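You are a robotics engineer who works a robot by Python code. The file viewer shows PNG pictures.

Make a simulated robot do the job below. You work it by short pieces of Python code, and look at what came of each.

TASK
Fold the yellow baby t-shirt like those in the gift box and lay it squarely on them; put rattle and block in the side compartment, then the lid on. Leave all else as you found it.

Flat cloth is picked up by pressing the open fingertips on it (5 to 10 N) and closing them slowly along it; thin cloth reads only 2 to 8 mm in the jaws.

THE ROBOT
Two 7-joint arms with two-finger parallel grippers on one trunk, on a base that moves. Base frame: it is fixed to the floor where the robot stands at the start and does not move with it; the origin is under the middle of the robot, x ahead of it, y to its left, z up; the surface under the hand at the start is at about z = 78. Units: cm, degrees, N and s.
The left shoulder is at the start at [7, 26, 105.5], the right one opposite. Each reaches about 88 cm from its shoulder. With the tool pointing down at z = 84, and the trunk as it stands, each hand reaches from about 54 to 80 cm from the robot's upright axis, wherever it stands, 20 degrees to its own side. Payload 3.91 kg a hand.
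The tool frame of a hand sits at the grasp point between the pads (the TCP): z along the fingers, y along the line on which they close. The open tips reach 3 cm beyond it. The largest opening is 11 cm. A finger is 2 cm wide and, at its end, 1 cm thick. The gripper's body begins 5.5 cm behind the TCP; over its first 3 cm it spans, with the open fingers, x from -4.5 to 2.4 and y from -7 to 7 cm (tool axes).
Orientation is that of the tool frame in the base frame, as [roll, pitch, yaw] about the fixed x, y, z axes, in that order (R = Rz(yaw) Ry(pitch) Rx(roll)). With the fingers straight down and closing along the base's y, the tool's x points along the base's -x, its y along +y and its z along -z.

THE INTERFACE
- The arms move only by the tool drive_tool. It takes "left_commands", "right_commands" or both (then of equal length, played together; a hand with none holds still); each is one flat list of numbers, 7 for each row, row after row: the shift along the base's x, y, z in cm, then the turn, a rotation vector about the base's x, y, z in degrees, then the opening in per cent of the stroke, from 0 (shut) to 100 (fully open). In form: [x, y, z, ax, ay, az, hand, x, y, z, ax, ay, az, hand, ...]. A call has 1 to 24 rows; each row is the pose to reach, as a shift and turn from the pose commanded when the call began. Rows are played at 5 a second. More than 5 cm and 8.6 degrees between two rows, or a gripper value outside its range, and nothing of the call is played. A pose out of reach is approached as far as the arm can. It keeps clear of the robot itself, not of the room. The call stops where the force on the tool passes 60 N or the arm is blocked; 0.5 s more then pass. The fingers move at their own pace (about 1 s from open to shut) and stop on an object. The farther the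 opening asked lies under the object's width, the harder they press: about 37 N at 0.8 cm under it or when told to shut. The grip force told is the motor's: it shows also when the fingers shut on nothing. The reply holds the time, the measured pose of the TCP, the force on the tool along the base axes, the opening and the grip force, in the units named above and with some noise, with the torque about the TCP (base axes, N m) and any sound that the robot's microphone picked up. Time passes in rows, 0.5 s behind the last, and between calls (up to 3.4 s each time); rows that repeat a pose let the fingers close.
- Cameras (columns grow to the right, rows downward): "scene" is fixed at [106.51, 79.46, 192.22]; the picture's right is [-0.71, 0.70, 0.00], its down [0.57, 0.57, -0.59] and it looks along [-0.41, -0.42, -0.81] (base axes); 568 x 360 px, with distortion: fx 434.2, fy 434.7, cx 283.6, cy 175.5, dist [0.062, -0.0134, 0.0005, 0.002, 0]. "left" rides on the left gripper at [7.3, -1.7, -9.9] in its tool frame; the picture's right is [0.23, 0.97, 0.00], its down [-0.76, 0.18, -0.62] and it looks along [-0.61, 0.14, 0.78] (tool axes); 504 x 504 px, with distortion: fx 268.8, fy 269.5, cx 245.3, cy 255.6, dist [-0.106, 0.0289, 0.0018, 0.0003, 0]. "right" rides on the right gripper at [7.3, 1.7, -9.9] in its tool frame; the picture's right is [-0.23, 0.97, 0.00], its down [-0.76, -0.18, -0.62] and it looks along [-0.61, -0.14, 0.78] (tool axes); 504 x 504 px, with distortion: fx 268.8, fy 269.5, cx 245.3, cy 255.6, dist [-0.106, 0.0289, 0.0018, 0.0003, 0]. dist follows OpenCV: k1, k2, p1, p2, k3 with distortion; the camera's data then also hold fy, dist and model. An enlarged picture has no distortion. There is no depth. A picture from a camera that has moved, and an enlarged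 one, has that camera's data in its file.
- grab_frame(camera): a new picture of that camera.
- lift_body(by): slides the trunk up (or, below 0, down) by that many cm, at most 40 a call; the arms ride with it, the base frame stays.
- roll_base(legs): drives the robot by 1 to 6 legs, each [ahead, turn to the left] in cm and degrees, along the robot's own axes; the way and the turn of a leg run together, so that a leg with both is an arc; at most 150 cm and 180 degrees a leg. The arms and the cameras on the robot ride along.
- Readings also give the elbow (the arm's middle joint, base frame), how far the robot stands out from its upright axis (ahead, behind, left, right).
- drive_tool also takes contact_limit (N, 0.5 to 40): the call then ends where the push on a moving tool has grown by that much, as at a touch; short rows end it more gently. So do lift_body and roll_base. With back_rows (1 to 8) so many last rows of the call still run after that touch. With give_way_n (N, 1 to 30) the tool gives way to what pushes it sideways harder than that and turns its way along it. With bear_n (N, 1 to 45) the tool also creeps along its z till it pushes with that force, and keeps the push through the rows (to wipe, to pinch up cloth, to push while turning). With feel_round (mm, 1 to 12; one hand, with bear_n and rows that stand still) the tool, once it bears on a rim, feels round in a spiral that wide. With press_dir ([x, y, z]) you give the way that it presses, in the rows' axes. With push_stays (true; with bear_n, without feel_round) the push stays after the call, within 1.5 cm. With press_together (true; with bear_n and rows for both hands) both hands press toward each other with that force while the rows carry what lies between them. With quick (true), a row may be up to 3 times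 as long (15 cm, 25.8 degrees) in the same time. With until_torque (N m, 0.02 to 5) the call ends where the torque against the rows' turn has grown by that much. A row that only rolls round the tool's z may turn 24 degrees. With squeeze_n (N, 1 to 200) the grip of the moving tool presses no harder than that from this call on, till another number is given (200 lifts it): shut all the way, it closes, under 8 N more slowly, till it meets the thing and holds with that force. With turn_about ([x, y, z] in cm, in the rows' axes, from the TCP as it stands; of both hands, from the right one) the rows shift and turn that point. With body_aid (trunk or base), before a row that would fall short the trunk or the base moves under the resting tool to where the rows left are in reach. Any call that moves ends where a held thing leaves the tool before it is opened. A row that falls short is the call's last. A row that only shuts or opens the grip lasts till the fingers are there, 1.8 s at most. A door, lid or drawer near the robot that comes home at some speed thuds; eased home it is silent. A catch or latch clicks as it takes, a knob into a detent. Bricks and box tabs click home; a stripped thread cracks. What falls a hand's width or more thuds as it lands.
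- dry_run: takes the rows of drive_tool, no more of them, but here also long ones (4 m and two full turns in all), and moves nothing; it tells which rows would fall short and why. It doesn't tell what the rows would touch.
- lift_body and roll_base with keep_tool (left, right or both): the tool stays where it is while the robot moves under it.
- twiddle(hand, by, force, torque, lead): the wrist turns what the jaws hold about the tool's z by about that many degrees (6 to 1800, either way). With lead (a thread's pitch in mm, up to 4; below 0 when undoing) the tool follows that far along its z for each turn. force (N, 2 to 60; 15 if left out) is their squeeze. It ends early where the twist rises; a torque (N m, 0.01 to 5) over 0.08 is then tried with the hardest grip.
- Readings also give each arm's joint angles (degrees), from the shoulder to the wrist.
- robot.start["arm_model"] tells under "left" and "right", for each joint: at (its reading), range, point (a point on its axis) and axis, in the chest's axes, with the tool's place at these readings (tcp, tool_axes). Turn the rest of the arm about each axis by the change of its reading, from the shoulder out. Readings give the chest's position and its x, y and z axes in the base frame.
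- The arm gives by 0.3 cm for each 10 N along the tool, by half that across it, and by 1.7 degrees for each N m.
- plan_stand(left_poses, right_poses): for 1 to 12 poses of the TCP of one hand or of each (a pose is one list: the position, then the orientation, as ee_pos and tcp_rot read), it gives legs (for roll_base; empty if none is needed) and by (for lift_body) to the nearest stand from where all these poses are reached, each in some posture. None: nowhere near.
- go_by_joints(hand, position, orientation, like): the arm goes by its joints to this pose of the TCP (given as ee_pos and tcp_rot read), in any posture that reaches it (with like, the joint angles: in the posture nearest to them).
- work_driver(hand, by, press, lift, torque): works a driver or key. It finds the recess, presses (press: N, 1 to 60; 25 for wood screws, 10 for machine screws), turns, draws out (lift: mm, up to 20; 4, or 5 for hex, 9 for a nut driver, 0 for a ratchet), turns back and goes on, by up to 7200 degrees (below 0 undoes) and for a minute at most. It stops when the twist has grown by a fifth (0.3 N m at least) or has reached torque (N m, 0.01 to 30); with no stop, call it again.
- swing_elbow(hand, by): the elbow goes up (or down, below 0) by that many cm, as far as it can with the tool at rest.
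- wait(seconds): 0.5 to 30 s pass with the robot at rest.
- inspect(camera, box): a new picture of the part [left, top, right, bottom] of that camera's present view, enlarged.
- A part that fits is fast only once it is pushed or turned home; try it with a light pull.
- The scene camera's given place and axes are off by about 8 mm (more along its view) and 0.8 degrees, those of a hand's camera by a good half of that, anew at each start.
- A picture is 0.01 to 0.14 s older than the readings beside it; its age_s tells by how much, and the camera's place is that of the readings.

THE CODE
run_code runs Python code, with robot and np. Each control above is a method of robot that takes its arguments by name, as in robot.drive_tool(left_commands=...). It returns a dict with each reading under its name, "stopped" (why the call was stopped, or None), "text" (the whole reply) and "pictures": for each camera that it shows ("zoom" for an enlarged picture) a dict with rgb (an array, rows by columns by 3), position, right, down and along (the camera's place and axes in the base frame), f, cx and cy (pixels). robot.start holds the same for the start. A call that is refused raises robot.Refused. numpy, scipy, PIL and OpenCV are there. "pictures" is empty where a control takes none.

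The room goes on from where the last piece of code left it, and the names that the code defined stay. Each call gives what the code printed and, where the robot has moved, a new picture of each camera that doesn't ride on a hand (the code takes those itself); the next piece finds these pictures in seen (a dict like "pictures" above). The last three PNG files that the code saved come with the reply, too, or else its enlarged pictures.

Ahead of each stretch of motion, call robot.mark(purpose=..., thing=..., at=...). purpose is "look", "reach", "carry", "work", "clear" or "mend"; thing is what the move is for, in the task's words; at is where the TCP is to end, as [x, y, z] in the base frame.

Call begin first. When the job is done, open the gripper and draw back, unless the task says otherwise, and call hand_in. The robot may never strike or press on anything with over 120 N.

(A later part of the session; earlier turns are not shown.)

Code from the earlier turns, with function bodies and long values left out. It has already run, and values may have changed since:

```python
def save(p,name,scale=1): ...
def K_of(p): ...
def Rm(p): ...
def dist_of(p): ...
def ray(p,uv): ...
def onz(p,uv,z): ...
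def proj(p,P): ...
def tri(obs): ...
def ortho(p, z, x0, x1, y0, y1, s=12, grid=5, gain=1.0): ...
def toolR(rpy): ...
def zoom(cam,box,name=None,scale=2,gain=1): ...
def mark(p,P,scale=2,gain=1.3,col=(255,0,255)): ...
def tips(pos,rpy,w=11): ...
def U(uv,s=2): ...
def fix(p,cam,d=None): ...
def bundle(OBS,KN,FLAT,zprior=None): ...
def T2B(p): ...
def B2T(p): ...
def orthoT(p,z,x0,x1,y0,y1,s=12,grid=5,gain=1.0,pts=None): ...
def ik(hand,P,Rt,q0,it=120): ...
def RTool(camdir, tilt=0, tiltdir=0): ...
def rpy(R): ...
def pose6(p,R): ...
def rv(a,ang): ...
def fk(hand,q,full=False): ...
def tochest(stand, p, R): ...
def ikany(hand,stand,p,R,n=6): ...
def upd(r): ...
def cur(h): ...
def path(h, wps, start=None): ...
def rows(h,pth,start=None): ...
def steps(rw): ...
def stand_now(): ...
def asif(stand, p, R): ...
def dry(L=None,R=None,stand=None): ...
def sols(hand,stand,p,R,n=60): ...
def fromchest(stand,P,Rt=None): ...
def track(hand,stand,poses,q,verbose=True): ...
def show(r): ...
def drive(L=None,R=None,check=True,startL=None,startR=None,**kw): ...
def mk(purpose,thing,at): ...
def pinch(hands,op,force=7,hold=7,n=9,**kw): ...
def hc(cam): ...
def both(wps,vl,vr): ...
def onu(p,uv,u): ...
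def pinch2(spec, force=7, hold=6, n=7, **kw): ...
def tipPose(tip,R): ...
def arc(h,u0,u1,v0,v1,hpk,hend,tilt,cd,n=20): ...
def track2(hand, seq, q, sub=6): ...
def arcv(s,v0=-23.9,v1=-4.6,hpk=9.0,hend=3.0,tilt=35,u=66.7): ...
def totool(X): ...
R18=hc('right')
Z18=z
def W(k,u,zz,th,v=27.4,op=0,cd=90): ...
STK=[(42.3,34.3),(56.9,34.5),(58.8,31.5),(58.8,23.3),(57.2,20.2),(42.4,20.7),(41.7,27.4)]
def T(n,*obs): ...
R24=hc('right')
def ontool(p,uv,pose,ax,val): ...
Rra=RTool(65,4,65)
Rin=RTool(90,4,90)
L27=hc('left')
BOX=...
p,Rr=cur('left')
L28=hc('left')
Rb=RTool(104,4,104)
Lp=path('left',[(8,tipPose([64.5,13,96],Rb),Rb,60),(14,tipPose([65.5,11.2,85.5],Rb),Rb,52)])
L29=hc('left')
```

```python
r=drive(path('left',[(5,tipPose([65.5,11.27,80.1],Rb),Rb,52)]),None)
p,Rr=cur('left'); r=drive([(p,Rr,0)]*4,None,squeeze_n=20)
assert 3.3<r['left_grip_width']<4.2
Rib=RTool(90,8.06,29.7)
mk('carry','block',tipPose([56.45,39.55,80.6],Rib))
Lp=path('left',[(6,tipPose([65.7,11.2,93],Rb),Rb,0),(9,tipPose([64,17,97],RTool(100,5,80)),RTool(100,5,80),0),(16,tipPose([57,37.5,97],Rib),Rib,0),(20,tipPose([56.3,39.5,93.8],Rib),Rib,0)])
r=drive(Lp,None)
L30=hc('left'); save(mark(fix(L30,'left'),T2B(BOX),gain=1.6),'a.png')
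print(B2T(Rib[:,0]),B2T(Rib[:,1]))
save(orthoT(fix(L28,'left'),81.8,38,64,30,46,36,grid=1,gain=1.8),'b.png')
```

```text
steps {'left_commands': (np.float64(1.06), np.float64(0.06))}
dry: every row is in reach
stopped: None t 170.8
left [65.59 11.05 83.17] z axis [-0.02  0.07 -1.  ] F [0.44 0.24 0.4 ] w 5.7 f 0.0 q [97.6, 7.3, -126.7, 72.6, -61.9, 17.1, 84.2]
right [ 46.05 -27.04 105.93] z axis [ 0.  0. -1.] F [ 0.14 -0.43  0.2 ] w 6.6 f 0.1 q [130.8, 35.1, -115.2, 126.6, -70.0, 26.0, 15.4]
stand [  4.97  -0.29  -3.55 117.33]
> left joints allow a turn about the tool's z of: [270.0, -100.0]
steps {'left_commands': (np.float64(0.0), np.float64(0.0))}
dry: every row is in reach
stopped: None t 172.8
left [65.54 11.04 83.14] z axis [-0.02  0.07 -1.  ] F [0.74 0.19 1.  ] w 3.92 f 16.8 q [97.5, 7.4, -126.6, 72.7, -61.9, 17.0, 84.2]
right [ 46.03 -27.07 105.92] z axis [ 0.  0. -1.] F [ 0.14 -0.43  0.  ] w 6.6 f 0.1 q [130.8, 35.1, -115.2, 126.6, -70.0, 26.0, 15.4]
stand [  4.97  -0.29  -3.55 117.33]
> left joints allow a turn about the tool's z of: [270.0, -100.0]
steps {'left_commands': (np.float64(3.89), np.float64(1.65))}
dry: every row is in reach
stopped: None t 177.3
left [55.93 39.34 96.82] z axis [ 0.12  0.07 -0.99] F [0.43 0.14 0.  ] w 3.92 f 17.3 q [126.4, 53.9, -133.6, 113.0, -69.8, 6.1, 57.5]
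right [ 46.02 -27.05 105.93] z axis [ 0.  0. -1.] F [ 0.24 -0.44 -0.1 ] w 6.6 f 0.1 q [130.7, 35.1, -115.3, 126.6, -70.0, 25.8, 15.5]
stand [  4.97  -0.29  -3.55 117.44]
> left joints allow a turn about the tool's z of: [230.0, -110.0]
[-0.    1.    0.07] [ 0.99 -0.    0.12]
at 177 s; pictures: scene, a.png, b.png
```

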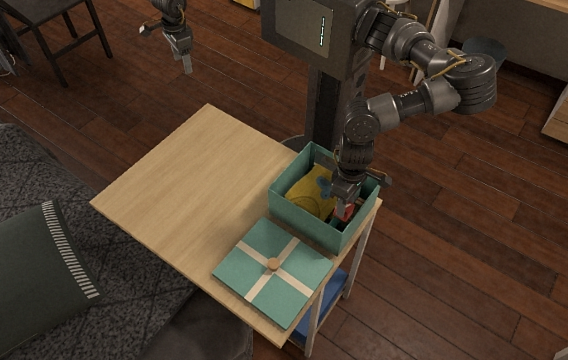

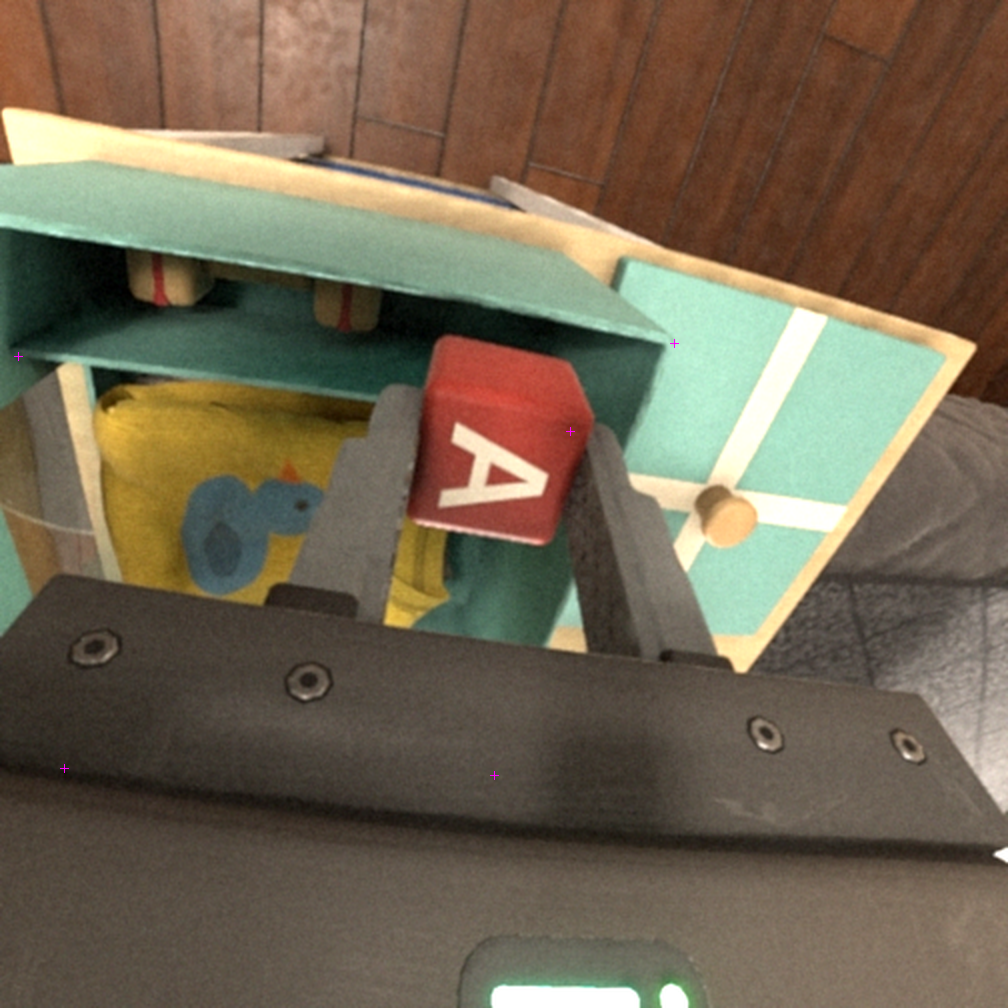

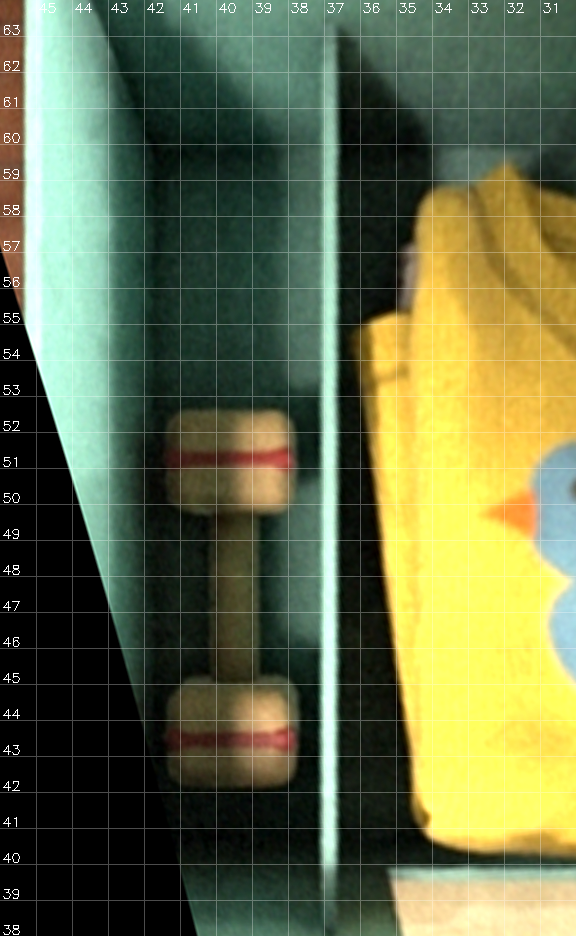

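```python
Lp=[(tipPose([56.25,39.55,zz],Rib),Rib,0) for zz in list(np.linspace(93.8,81.6,9)[1:])+[81.2,80.9,80.6,80.3]]
r=drive(Lp,None,contact_limit=3)
p,Rr=cur('left'); print('tips',p+3*B2T(Rr[:,2]))
z=zoom('scene',[290,140,400,250],'b.png',2,1.8)
# the lid, for the next step
zz_=zoom('scene',[205,210,345,335],'c.png',2,1.5)
```

```text
steps {'left_commands': (np.float64(1.58), np.float64(0.3))}
dry: every row is in reach
stopped: stopped in row 12 (left hand): the force on the tool changed by as much as was asked; the commanded pose now lies on the row's line, as far along as the tool got t 183.6
left [55.94 39.27 83.74] z axis [ 0.13  0.07 -0.99] F [0.61 0.01 0.6 ] w 3.92 f 17.6 q [101.6, 55.7, -124.4, 107.8, -63.5, -9.4, 53.1]
right [ 46.02 -27.06 105.91] z axis [ 0.  0. -1.] F [ 0.05 -0.31  0.1 ] w 6.6 f 0.1 q [130.8, 35.1, -115.2, 126.6, -70.0, 26.0, 15.4]
stand [  4.97  -0.29  -3.55 117.34]
> left joints allow a turn about the tool's z of: [230.0, -120.0]
> stopped in row 12 (left hand): the force on the tool changed by as much as was asked; the commanded pose now lies on the row's line, as far along as the tool got
tips [56.33 39.48 80.77]
at 184 s; pictures: scene, b.png, c.png
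```

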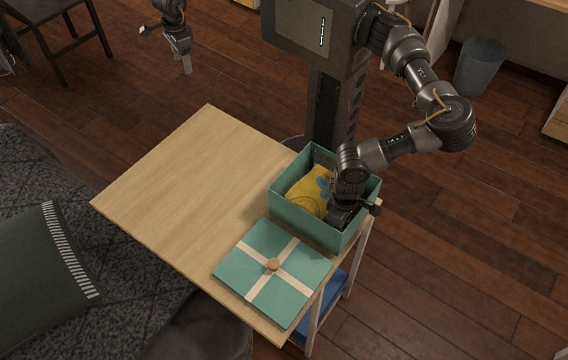

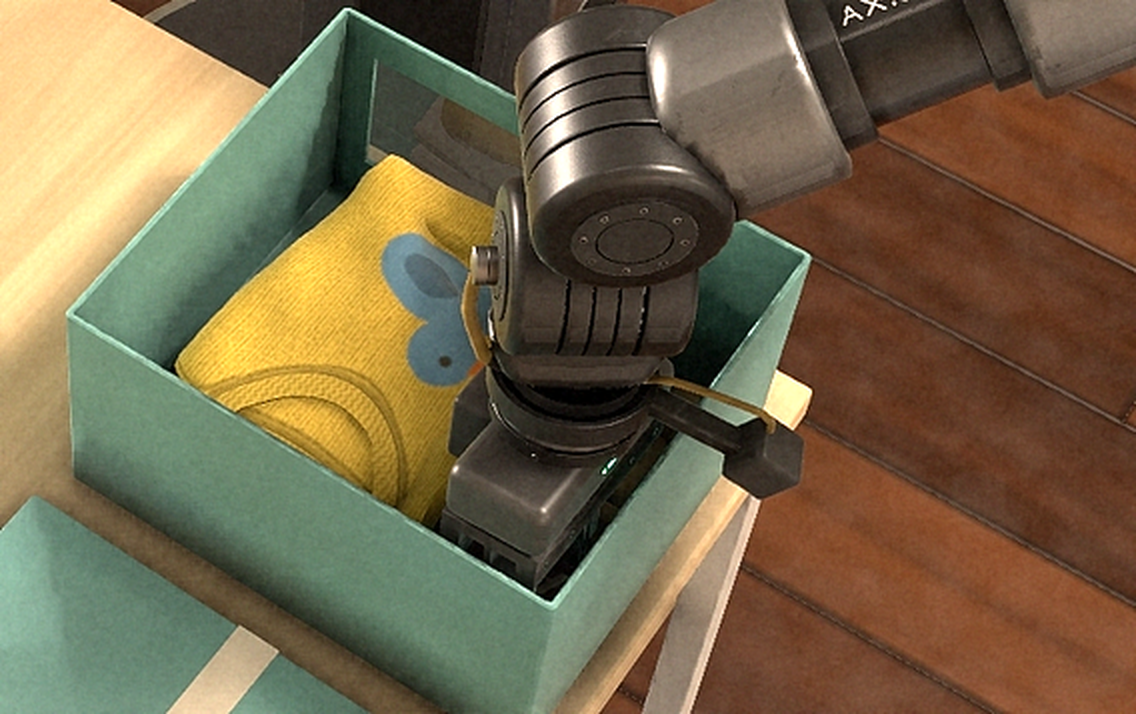

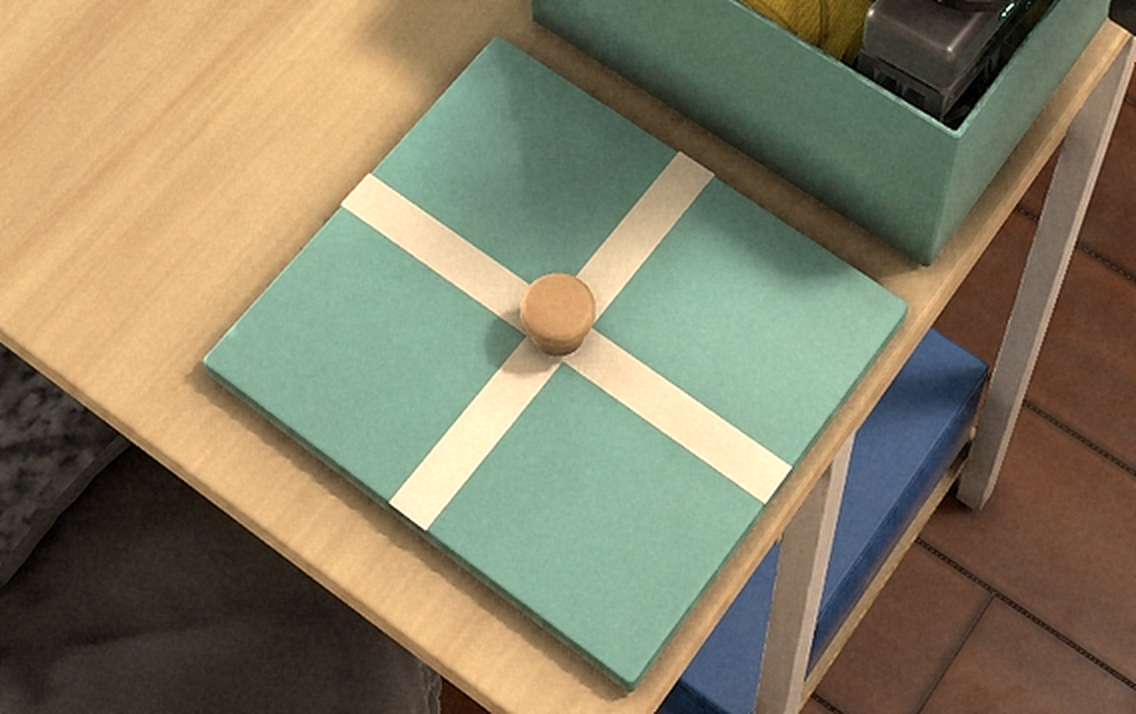

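```python
mk('clear','block',tipPose([55,39,94],Rib))
Lp=path('left',[(3,tipPose([56.33,39.5,80.8],Rib),Rib,44),(6,tipPose([56.05,39.4,84],Rib),Rib,45),(12,tipPose([55.8,39.0,94],Rib),Rib,48),(17,tipPose([59,31,98],RTool(90)),RTool(90),55)])
r=drive(Lp,None)
L31=hc('left'); save(np.clip(L31['rgb']*1.5,0,255).astype(np.uint8),'a.png',2)
zkn=zoom('left',[290,170,400,280],'b.png',2,1.2)
z=zoom('scene',[262,145,385,250],'c.png',2,1.8)
```

```text
steps {'left_commands': (np.float64(2.51), np.float64(1.61))}
dry: every row is in reach
stopped: None t 187.4
left [ 58.98  31.01 101.02] z axis [-0.  0. -1.] F [0.43 0.14 0.3 ] w 5.92 f 0.0 q [122.5, 41.8, -123.3, 102.7, -74.9, 20.9, 60.6]
right [ 46.03 -27.07 105.92] z axis [ 0.  0. -1.] F [ 0.59 -0.8   0.  ] w 6.6 f 0.0 q [130.9, 35.0, -115.2, 126.6, -70.1, 26.1, 15.4]
stand [  4.96  -0.29  -3.55 117.28]
> left joints allow a turn about the tool's z of: [230.0, -110.0]
at 187 s; pictures: scene, a.png, b.png, c.png
```

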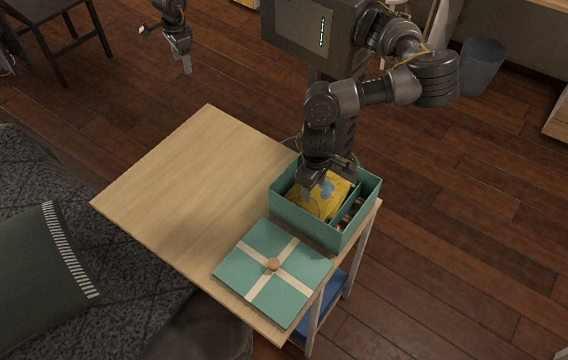

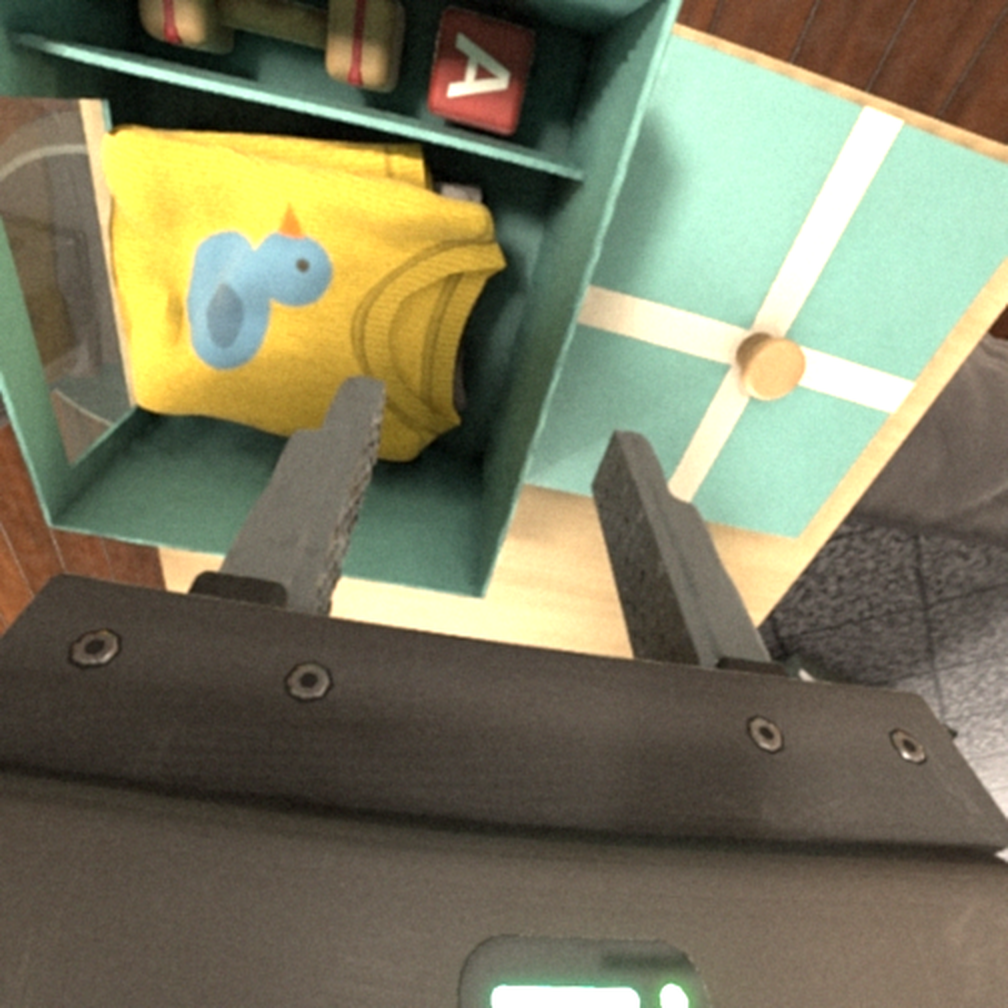

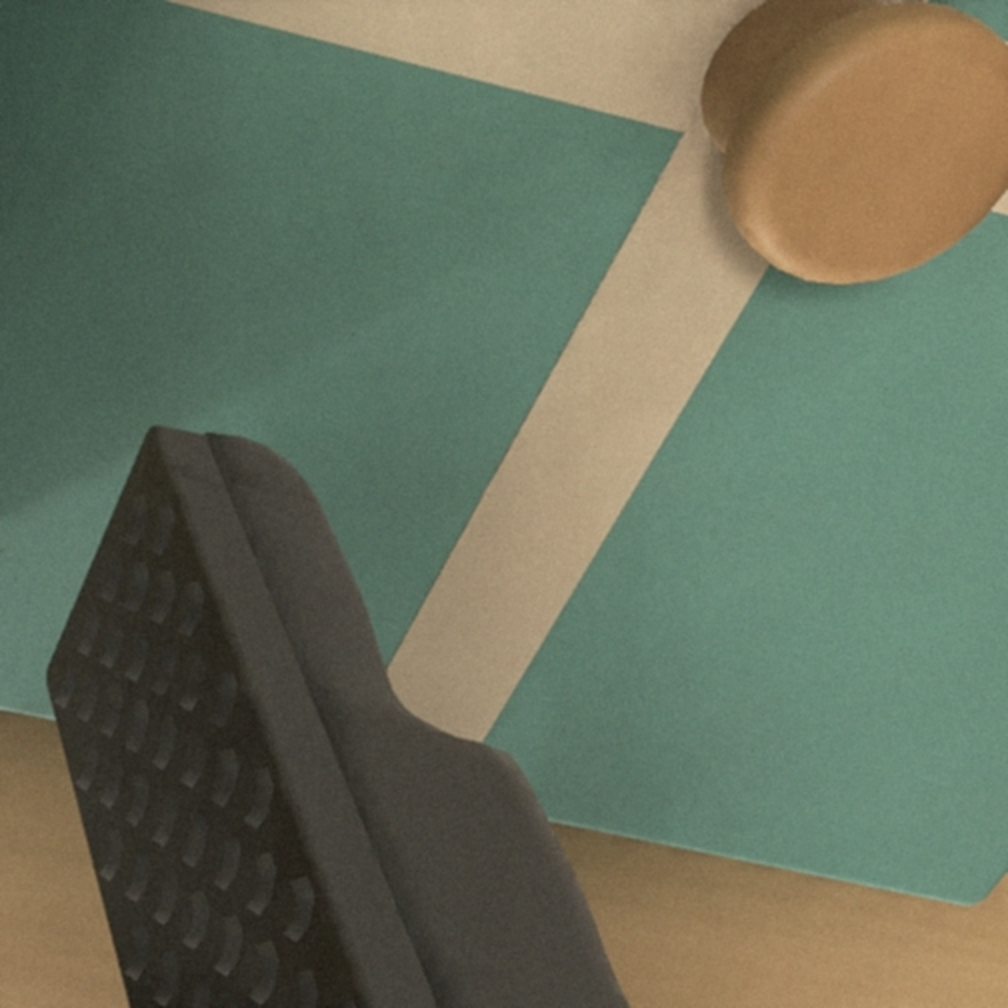

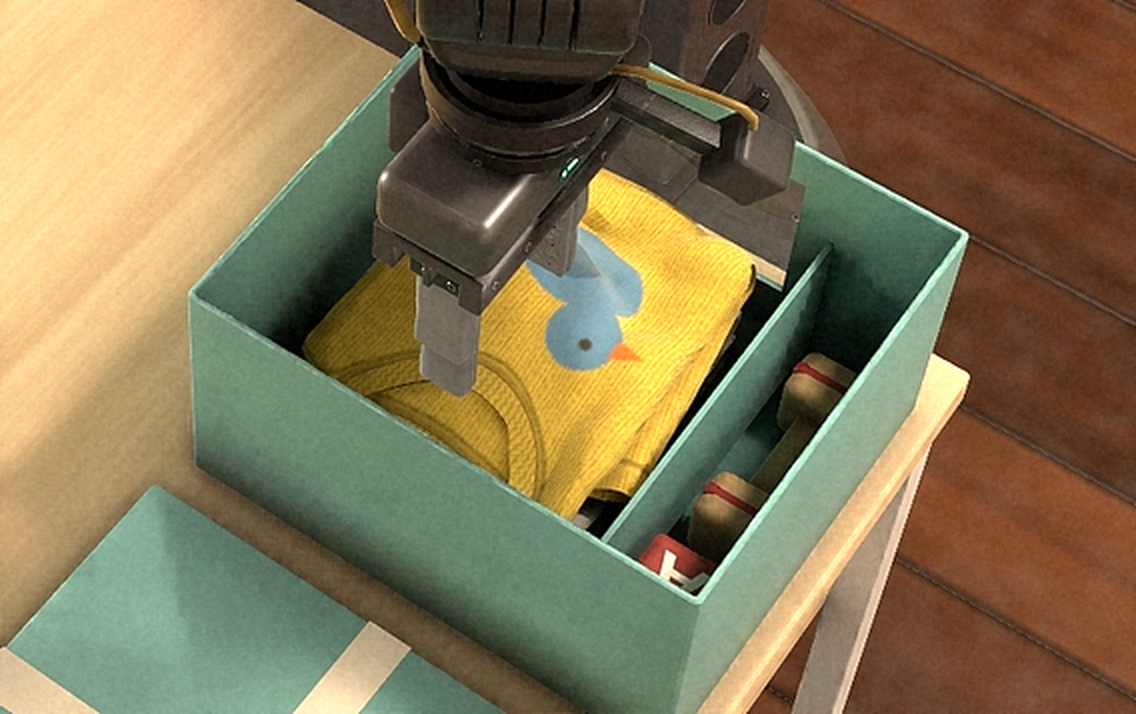

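```python
l28=fix(L28,'left'); l31=fix(L31,'left'); l30=fix(L30,'left'); l29=fix(L29,'left'); s=fix(z,'scene'); r24=fix(R24,'right'); e=fix(zz_,'scene')
T('collar +v',(l28,(645,330)),(l31,(504,266)),(r24,(231,176)))
T('collar -v',(l28,(578,473)),(l31,(460,423)),(r24,(403,98)))
T('eye',(l28,(473,319)),(l31,(303,264)),(r24,(332,354)),(s,(585,345)))
T('fold +v',(l28,(308,180)),(l31,(110,130)),(s,(753,266)))
T('fold -v',(l31,(137,404)),(s,(528,129)))
T('hem',(l28,(590,218)),(l31,(421,144)))
T('shoulder -v',(l28,(525,505)),(l31,(412,460)),(r24,(495,133)))
print('lid')
T('far -v',(e,(203,362)),(l31,(799,537)),(l28,(853,587)),(l29,(985,467)),(l30,(752,636)))
T('near -v',(e,(497,36)),(l29,(538,172)))
T('near +v',(e,(909,306)),(l30,(623,256)))
T('far +v',(e,(632,684)),(l30,(948,351)))
T('knob',(e,(557,309)),(l31,(775,368)),(l28,(862,432)),(l30,(731,522)))
T('rib +v a',(e,(765,503)),(l31,(904,120)),(l30,(827,317)),(l28,(986,218)))
T('rib +v b',(e,(792,468)),(l31,(866,106)),(l30,(800,309)),(l28,(961,207)))
T('rib -v a',(e,(342,207)),(l29,(833,362)))
T('rib -v b',(e,(370,175)),(l29,(787,332)))
T('rib far a',(e,(428,530)),(l31,(915,381)),(l30,(849,506)))
T('rib far b',(e,(390,502)),(l31,(892,413)),(l30,(832,531)))
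print('box')
T('far -v',(s,(189,293)),(l31,(485,596)),(l28,(613,640)))
T('far +v',(s,(698,602)),(l28,(912,107)),(l30,(668,337)))
T('near -v',(l31,(49,525)),(fix(R18,'right'),(314,457)))
save(np.hstack([orthoT(l28,84,37,64,15,45,18,gain=1.3,grid=2,pts=STK),orthoT(l31,84,37,64,15,45,18,gain=1.2,grid=2,pts=STK)]),'a.png')
save(np.hstack([orthoT(e,79.3,60,91,14,46,17,gain=1.4,grid=2),orthoT(l31,79.3,60,91,14,46,17,gain=1.0,grid=2)]),'b.png')
zs_=zoom('scene',[255,250,300,280],'c.png',2,1.6)
```

```text
collar +v [59.35 31.94 82.4 ] [0.04 0.14 0.18]
collar -v [58.95 22.86 82.64] [0.09 0.16 0.23]
eye [50.28 30.68 85.27] [0.07 0.13 0.2  0.09]
fold +v [41.96 34.44 85.  ] [0.11 0.09 0.2 ]
fold -v [41.78 22.08 85.66] [0.12 0.12]
hem [54.39 36.28 82.96] [0.04 0.04]
shoulder -v [56.45 19.62 82.51] [0.05 0.04 0.02]
lid
far -v [86.98 17.12 79.11] [0.09 0.19 0.16 0.2  0.16]
near -v [64.07 17.32 79.05] [0.05 0.05]
near +v [64.25 43.08 78.63] [0.15 0.15]
far +v [87.29 42.9  78.97] [0.21 0.21]
knob [75.76 30.1  81.71] [0.16 0.09 0.08 0.06]
rib +v a [76.92 43.05 79.22] [0.17 0.1  0.09 0.23]
rib +v b [74.81 43.06 79.36] [0.09 0.08 0.12 0.09]
rib -v a [76.79 17.24 79.46] [0.02 0.02]
rib -v b [74.51 17.2  79.3 ] [0. 0.]
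rib far a [87.2  31.14 79.24] [0.12 0.09 0.08]
rib far b [87.19 28.79 79.24] [0.04 0.08 0.1 ]
box
far -v [61.52 17.69 91.03] [0.18 0.08 0.1 ]
far +v [61.44 42.52 91.16] [0.16 0.14 0.06]
near -v [39.53 17.68 91.28] [0.14 0.14]
at 187 s; pictures: a.png, b.png, c.png
```

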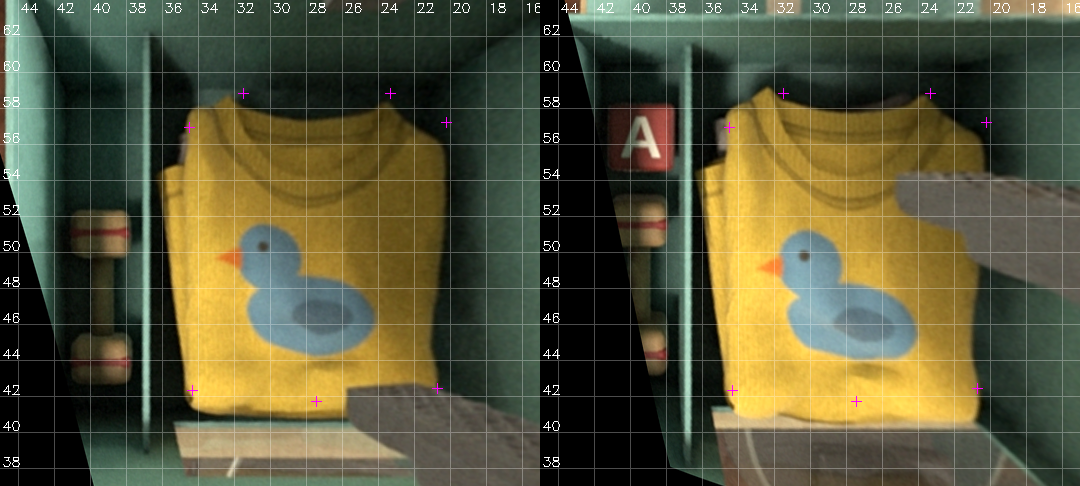

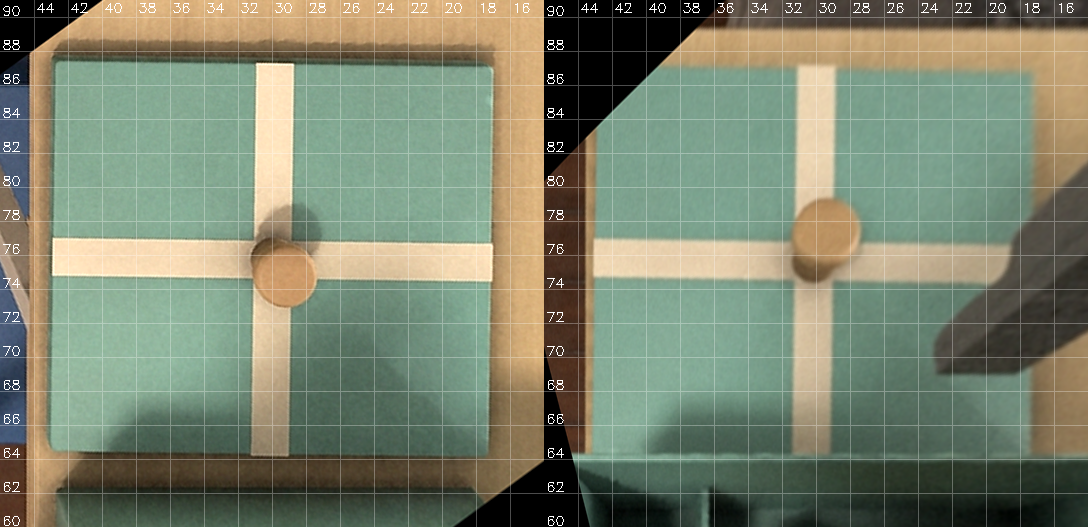

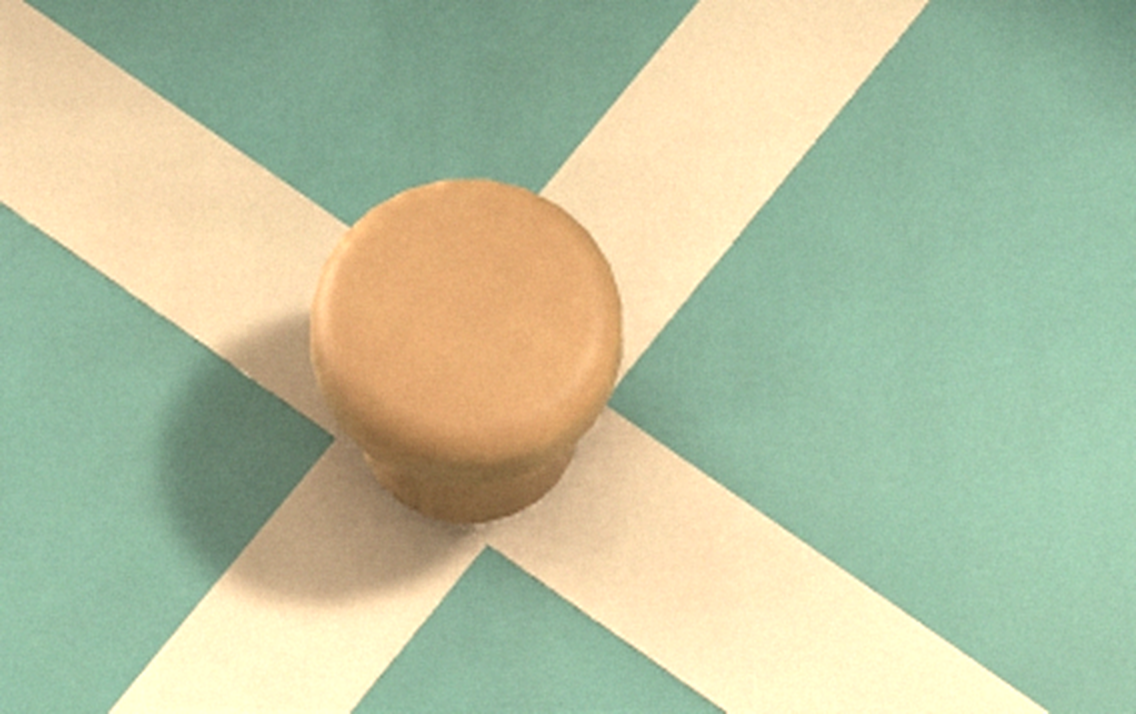

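```python
Rk=RTool(89.5)
mk('reach','lid',[75.7,30.1,82.9])
Lp=path('left',[(7,[73.5,30.2,98],Rk,56),(13,[75.7,30.1,88],Rk,56)])
r=drive(Lp,None)
L32=hc('left'); save(mark(fix(L32,'left'),T2B([[75.7,30.1,81.85],[76.85,43.05,79.3],[74.7,43.05,79.3],[87.2,31.14,79.25],[87.2,28.8,79.25]]),gain=1.0),'a.png')
save(np.hstack([orthoT(fix(L32,'left'),81.7,70,82,24,36,40,grid=1),orthoT(fix(L32,'left'),79.3,70,82,24,36,40,grid=1)]),'b.png')
```

```text
steps {'left_commands': (np.float64(2.93), np.float64(0.12))}
dry: every row is in reach
stopped: None t 190.5
left [75.66 30.09 87.98] z axis [-0. -0. -1.] F [0.51 0.02 0.4 ] w 6.2 f 0.0 q [96.3, 16.1, -132.9, 39.1, -66.1, 35.3, 31.3]
right [ 46.04 -27.07 105.91] z axis [ 0.  0. -1.] F [ 0.08 -0.11  0.1 ] w 6.6 f 0.1 q [130.9, 35.1, -115.2, 126.6, -70.1, 26.1, 15.4]
stand [  4.97  -0.29  -3.55 117.26]
> left joints allow a turn about the tool's z of: [210.0, -160.0]
at 191 s; pictures: scene, a.png, b.png
```

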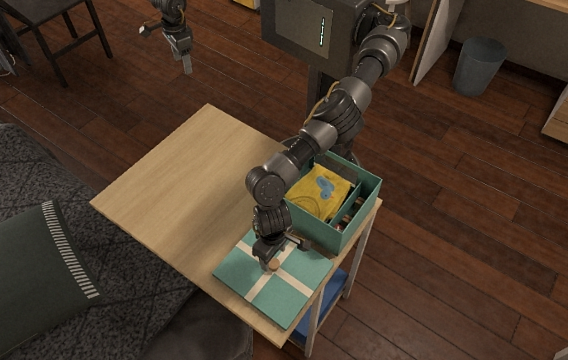

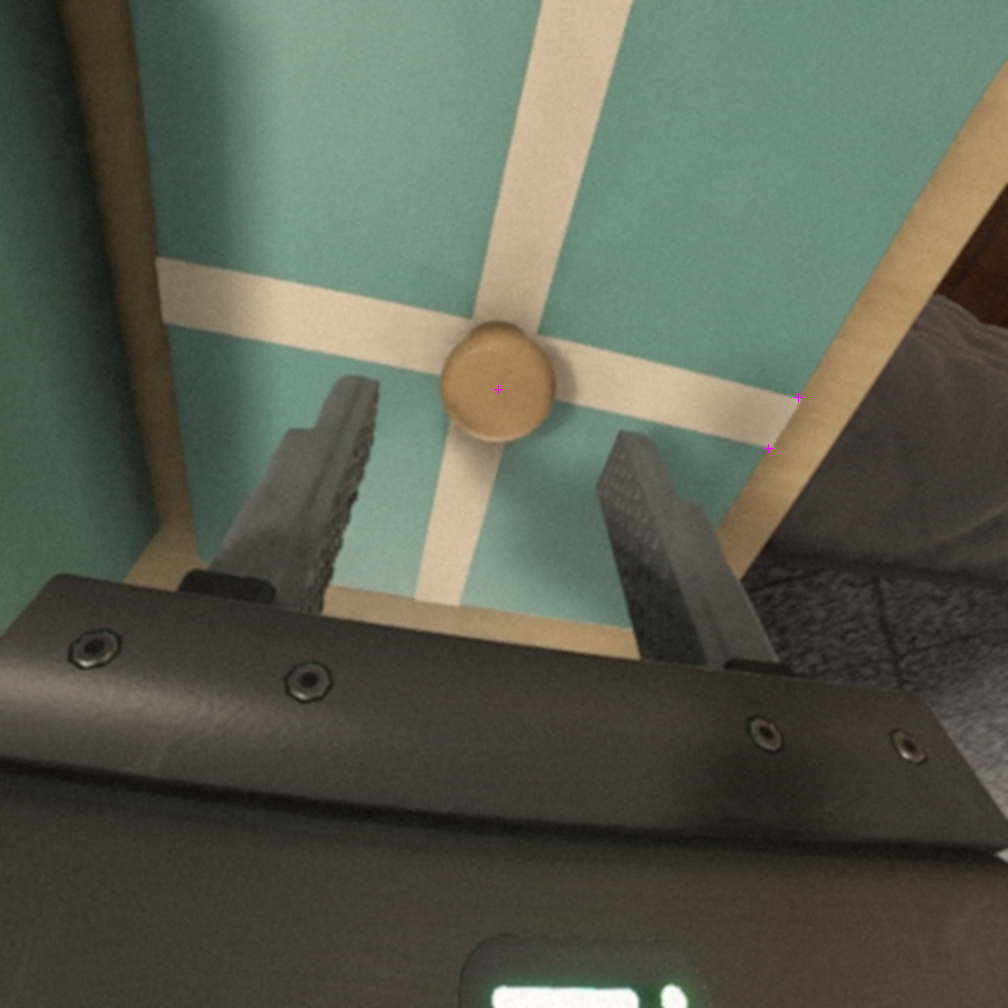

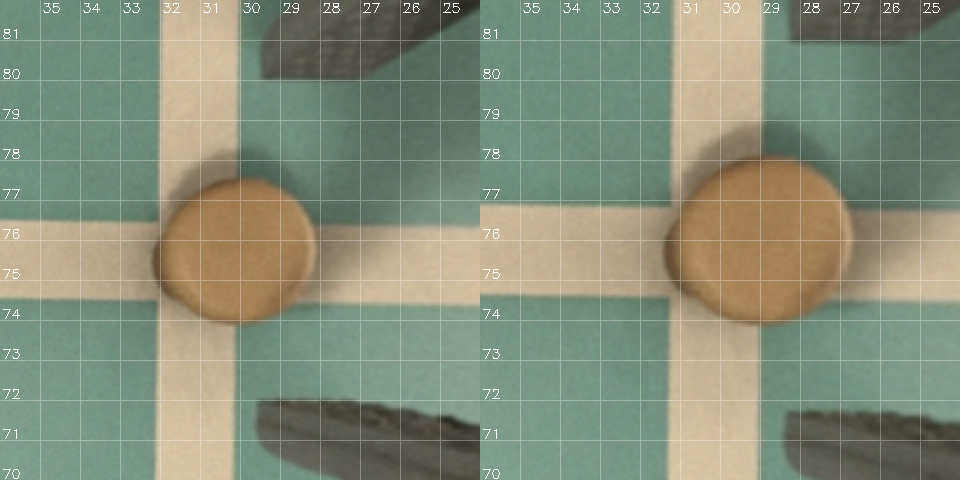

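```python
r=drive(path('left',[(5,[75.7,30.12,83.0],Rk,56)]),None)
p,Rr=cur('left'); r=drive([(p,Rr,0)]*4,None,squeeze_n=25)
assert 3.1<r['left_grip_width']<4.0
PG=cur('left'); L33=hc('left')
mk('carry','lid',[50.58,30.06,95.5])
Rk2=RTool(90.1)
Lp=path('left',[(3,[75.8,30.1,86],Rk,0),(9,[75.3,30.1,98.6],Rk,0),(12,[70,30.1,99.6],Rk,0),(20,[51.5,30.06,99.3],Rk2,0),(24,[50.58,30.06,97.3],Rk2,0)])
r=drive(Lp,None)
L34=hc('left'); save(np.hstack([L33['rgb'][:340],L34['rgb'][:340]]),'a.png',1.5)
z=zoom('scene',[258,130,395,262],'b.png',2,1.6)
R34=hc('right'); save(R34,'c.png',2)
```

```text
steps {'left_commands': (np.float64(1.0), np.float64(0.05))}
dry: every row is in reach
stopped: None t 192.0
left [75.75 30.18 83.06] z axis [-0. -0. -1.] F [0.62 0.11 0.7 ] w 6.2 f 0.0 q [90.4, 14.3, -134.3, 33.7, -61.9, 35.9, 31.4]
right [ 46.03 -27.06 105.92] z axis [ 0.  0. -1.] F [ 0.35 -0.36  0.1 ] w 6.6 f 0.0 q [130.9, 35.1, -115.2, 126.6, -70.1, 26.1, 15.4]
stand [  4.97  -0.29  -3.55 117.26]
> left joints allow a turn about the tool's z of: [210.0, -150.0]
steps {'left_commands': (np.float64(0.0), np.float64(0.0))}
dry: every row is in reach
stopped: None t 194.2
left [75.74 30.21 83.  ] z axis [-0. -0. -1.] F [0.43 0.14 0.6 ] w 3.45 f 22.0 q [90.3, 14.3, -134.4, 33.5, -61.9, 36.0, 31.3]
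right [ 46.03 -27.07 105.92] z axis [ 0.  0. -1.] F [ 0.22 -0.54  0.1 ] w 6.6 f 0.1 q [130.9, 35.1, -115.2, 126.6, -70.1, 26.1, 15.4]
stand [  4.97  -0.29  -3.55 117.26]
> left joints allow a turn about the tool's z of: [210.0, -150.0]
steps {'left_commands': (np.float64(2.95), np.float64(0.09))}
dry: every row is in reach
stopped: None t 199.5
left [50.54 29.95 97.33] z axis [ 0.  0. -1.] F [0.56 0.32 0.  ] w 3.45 f 21.9 q [121.7, 48.4, -122.0, 125.0, -72.3, 12.3, 76.7]
right [ 46.03 -27.05 105.93] z axis [ 0.  0. -1.] F [-0.06 -0.4  -0.1 ] w 6.6 f 0.1 q [130.8, 35.1, -115.2, 126.6, -70.0, 26.0, 15.4]
stand [  4.97  -0.29  -3.55 117.32]
> left joints allow a turn about the tool's z of: [250.0, -90.0]
at 200 s; pictures: scene, a.png, b.png, c.png
```

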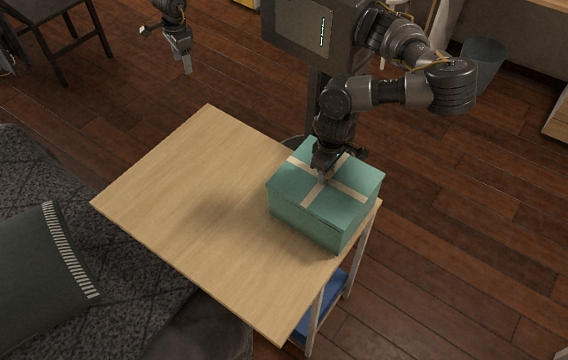

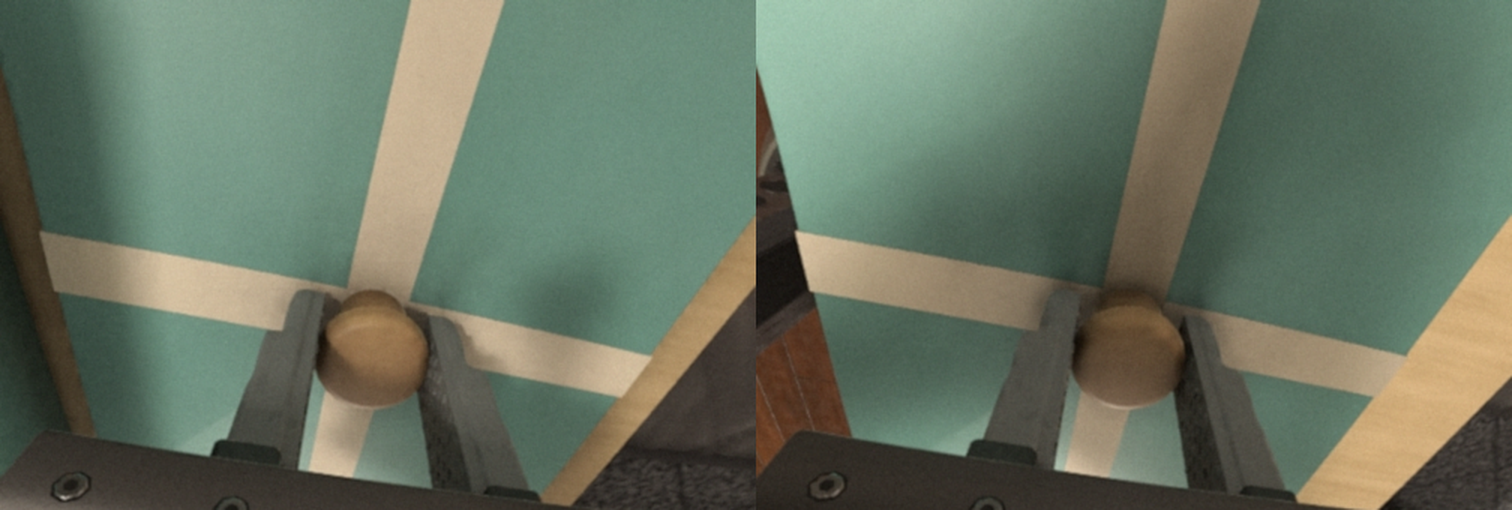

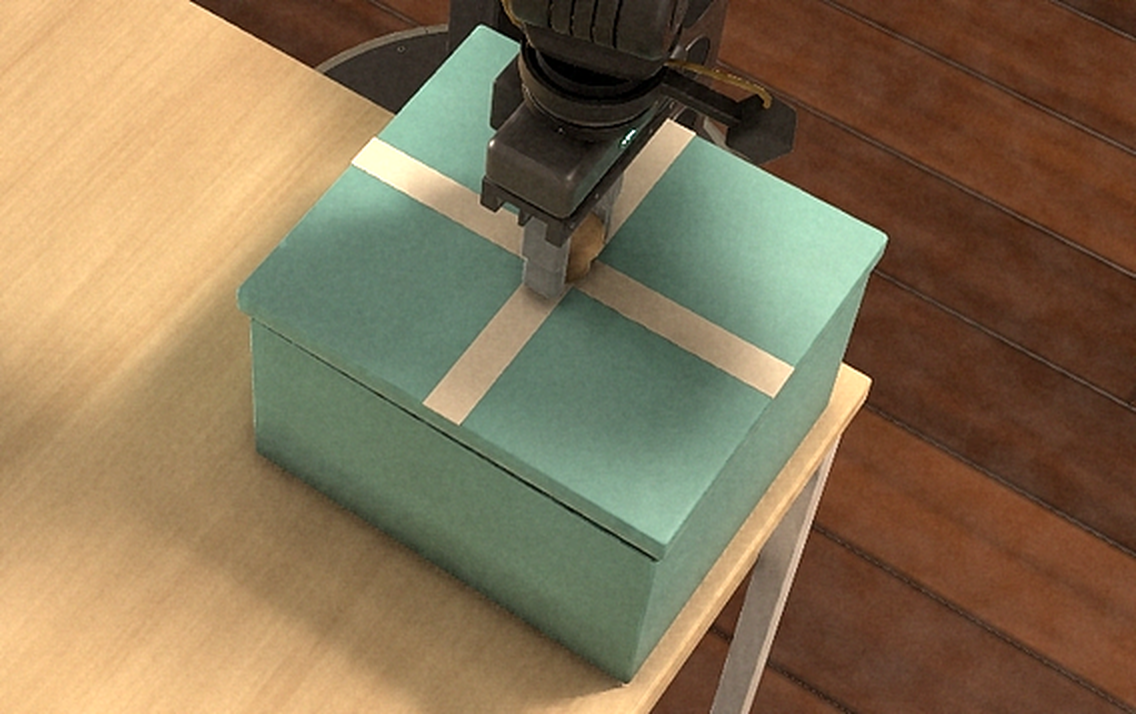

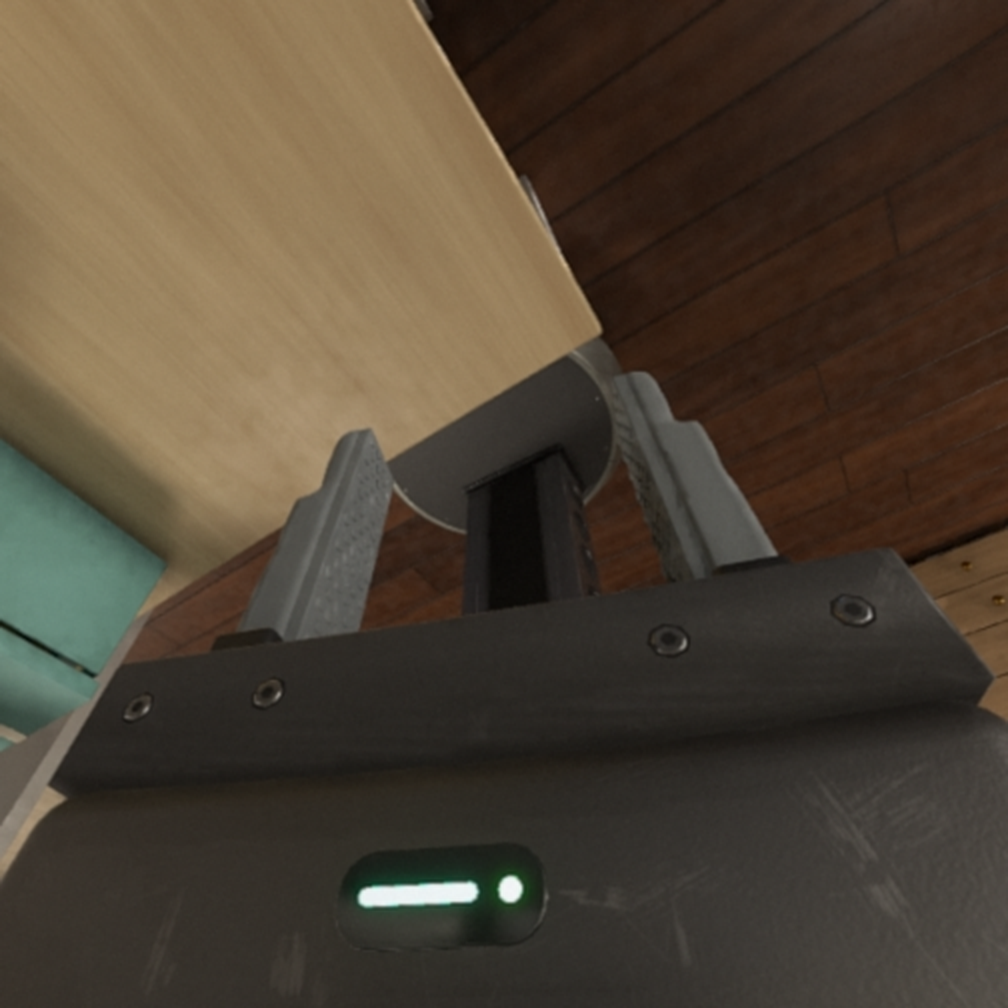

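```python
s=fix(z,'scene'); zl0=79.25+cur('left')[0][2]-PG[0][2]
e=fix(zz_,'scene')
def cen(p,uvs,zz):
    P=np.array([B2T(onz(p,U(uv),zz)) for uv in uvs]); print(P[:,:2].round(2).tolist()); return P
# ribbon ends: -v a,b ; +v a,b ; far a,b ; near a,b
A=cen(s,[(351,163),(375,138),(774,398),(795,368),(460,424),(424,403),(695,134),(671,120)],zl0)
print('centre u',A[:4,0].mean(),'v',A[4:,1].mean(),'yaw',np.degrees(np.arctan2(A[4:6,1].mean()-A[6:,1].mean(),23.1)),np.degrees(np.arctan2(A[:2,0].mean()-A[2:4,0].mean(),25.9)))
B=cen(fix(Z18,'scene'),[(280,344),(657,573),(858,299)],91.25)
print('box centre',(B[0]+B[2])/2,'yaw',np.degrees(np.arctan2(B[0,0]-B[1,0],24.8)),np.degrees(np.arctan2(B[1,1]-B[2,1],21.9)))
za_=zoom('scene',[325,228,360,260],'a.png',2,1.7)
zb_=zoom('right',[0,260,100,380],'b.png',2,1.4)
```

```text
[[51.67, 16.97], [49.49, 17.0], [51.42, 42.83], [49.21, 42.79], [61.96, 31.01], [61.99, 28.86], [38.98, 30.87], [38.9, 29.31]]
centre u 50.446279790048585 v 30.012442270729924 yaw -0.38471525335349294 0.5894869353460013
[[61.61, 17.63], [61.64, 42.44], [39.53, 42.48]]
box centre [50.57 30.05 91.25] yaw -0.07334012152270052 -0.09130225953395105
at 200 s; pictures: a.png, b.png
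```

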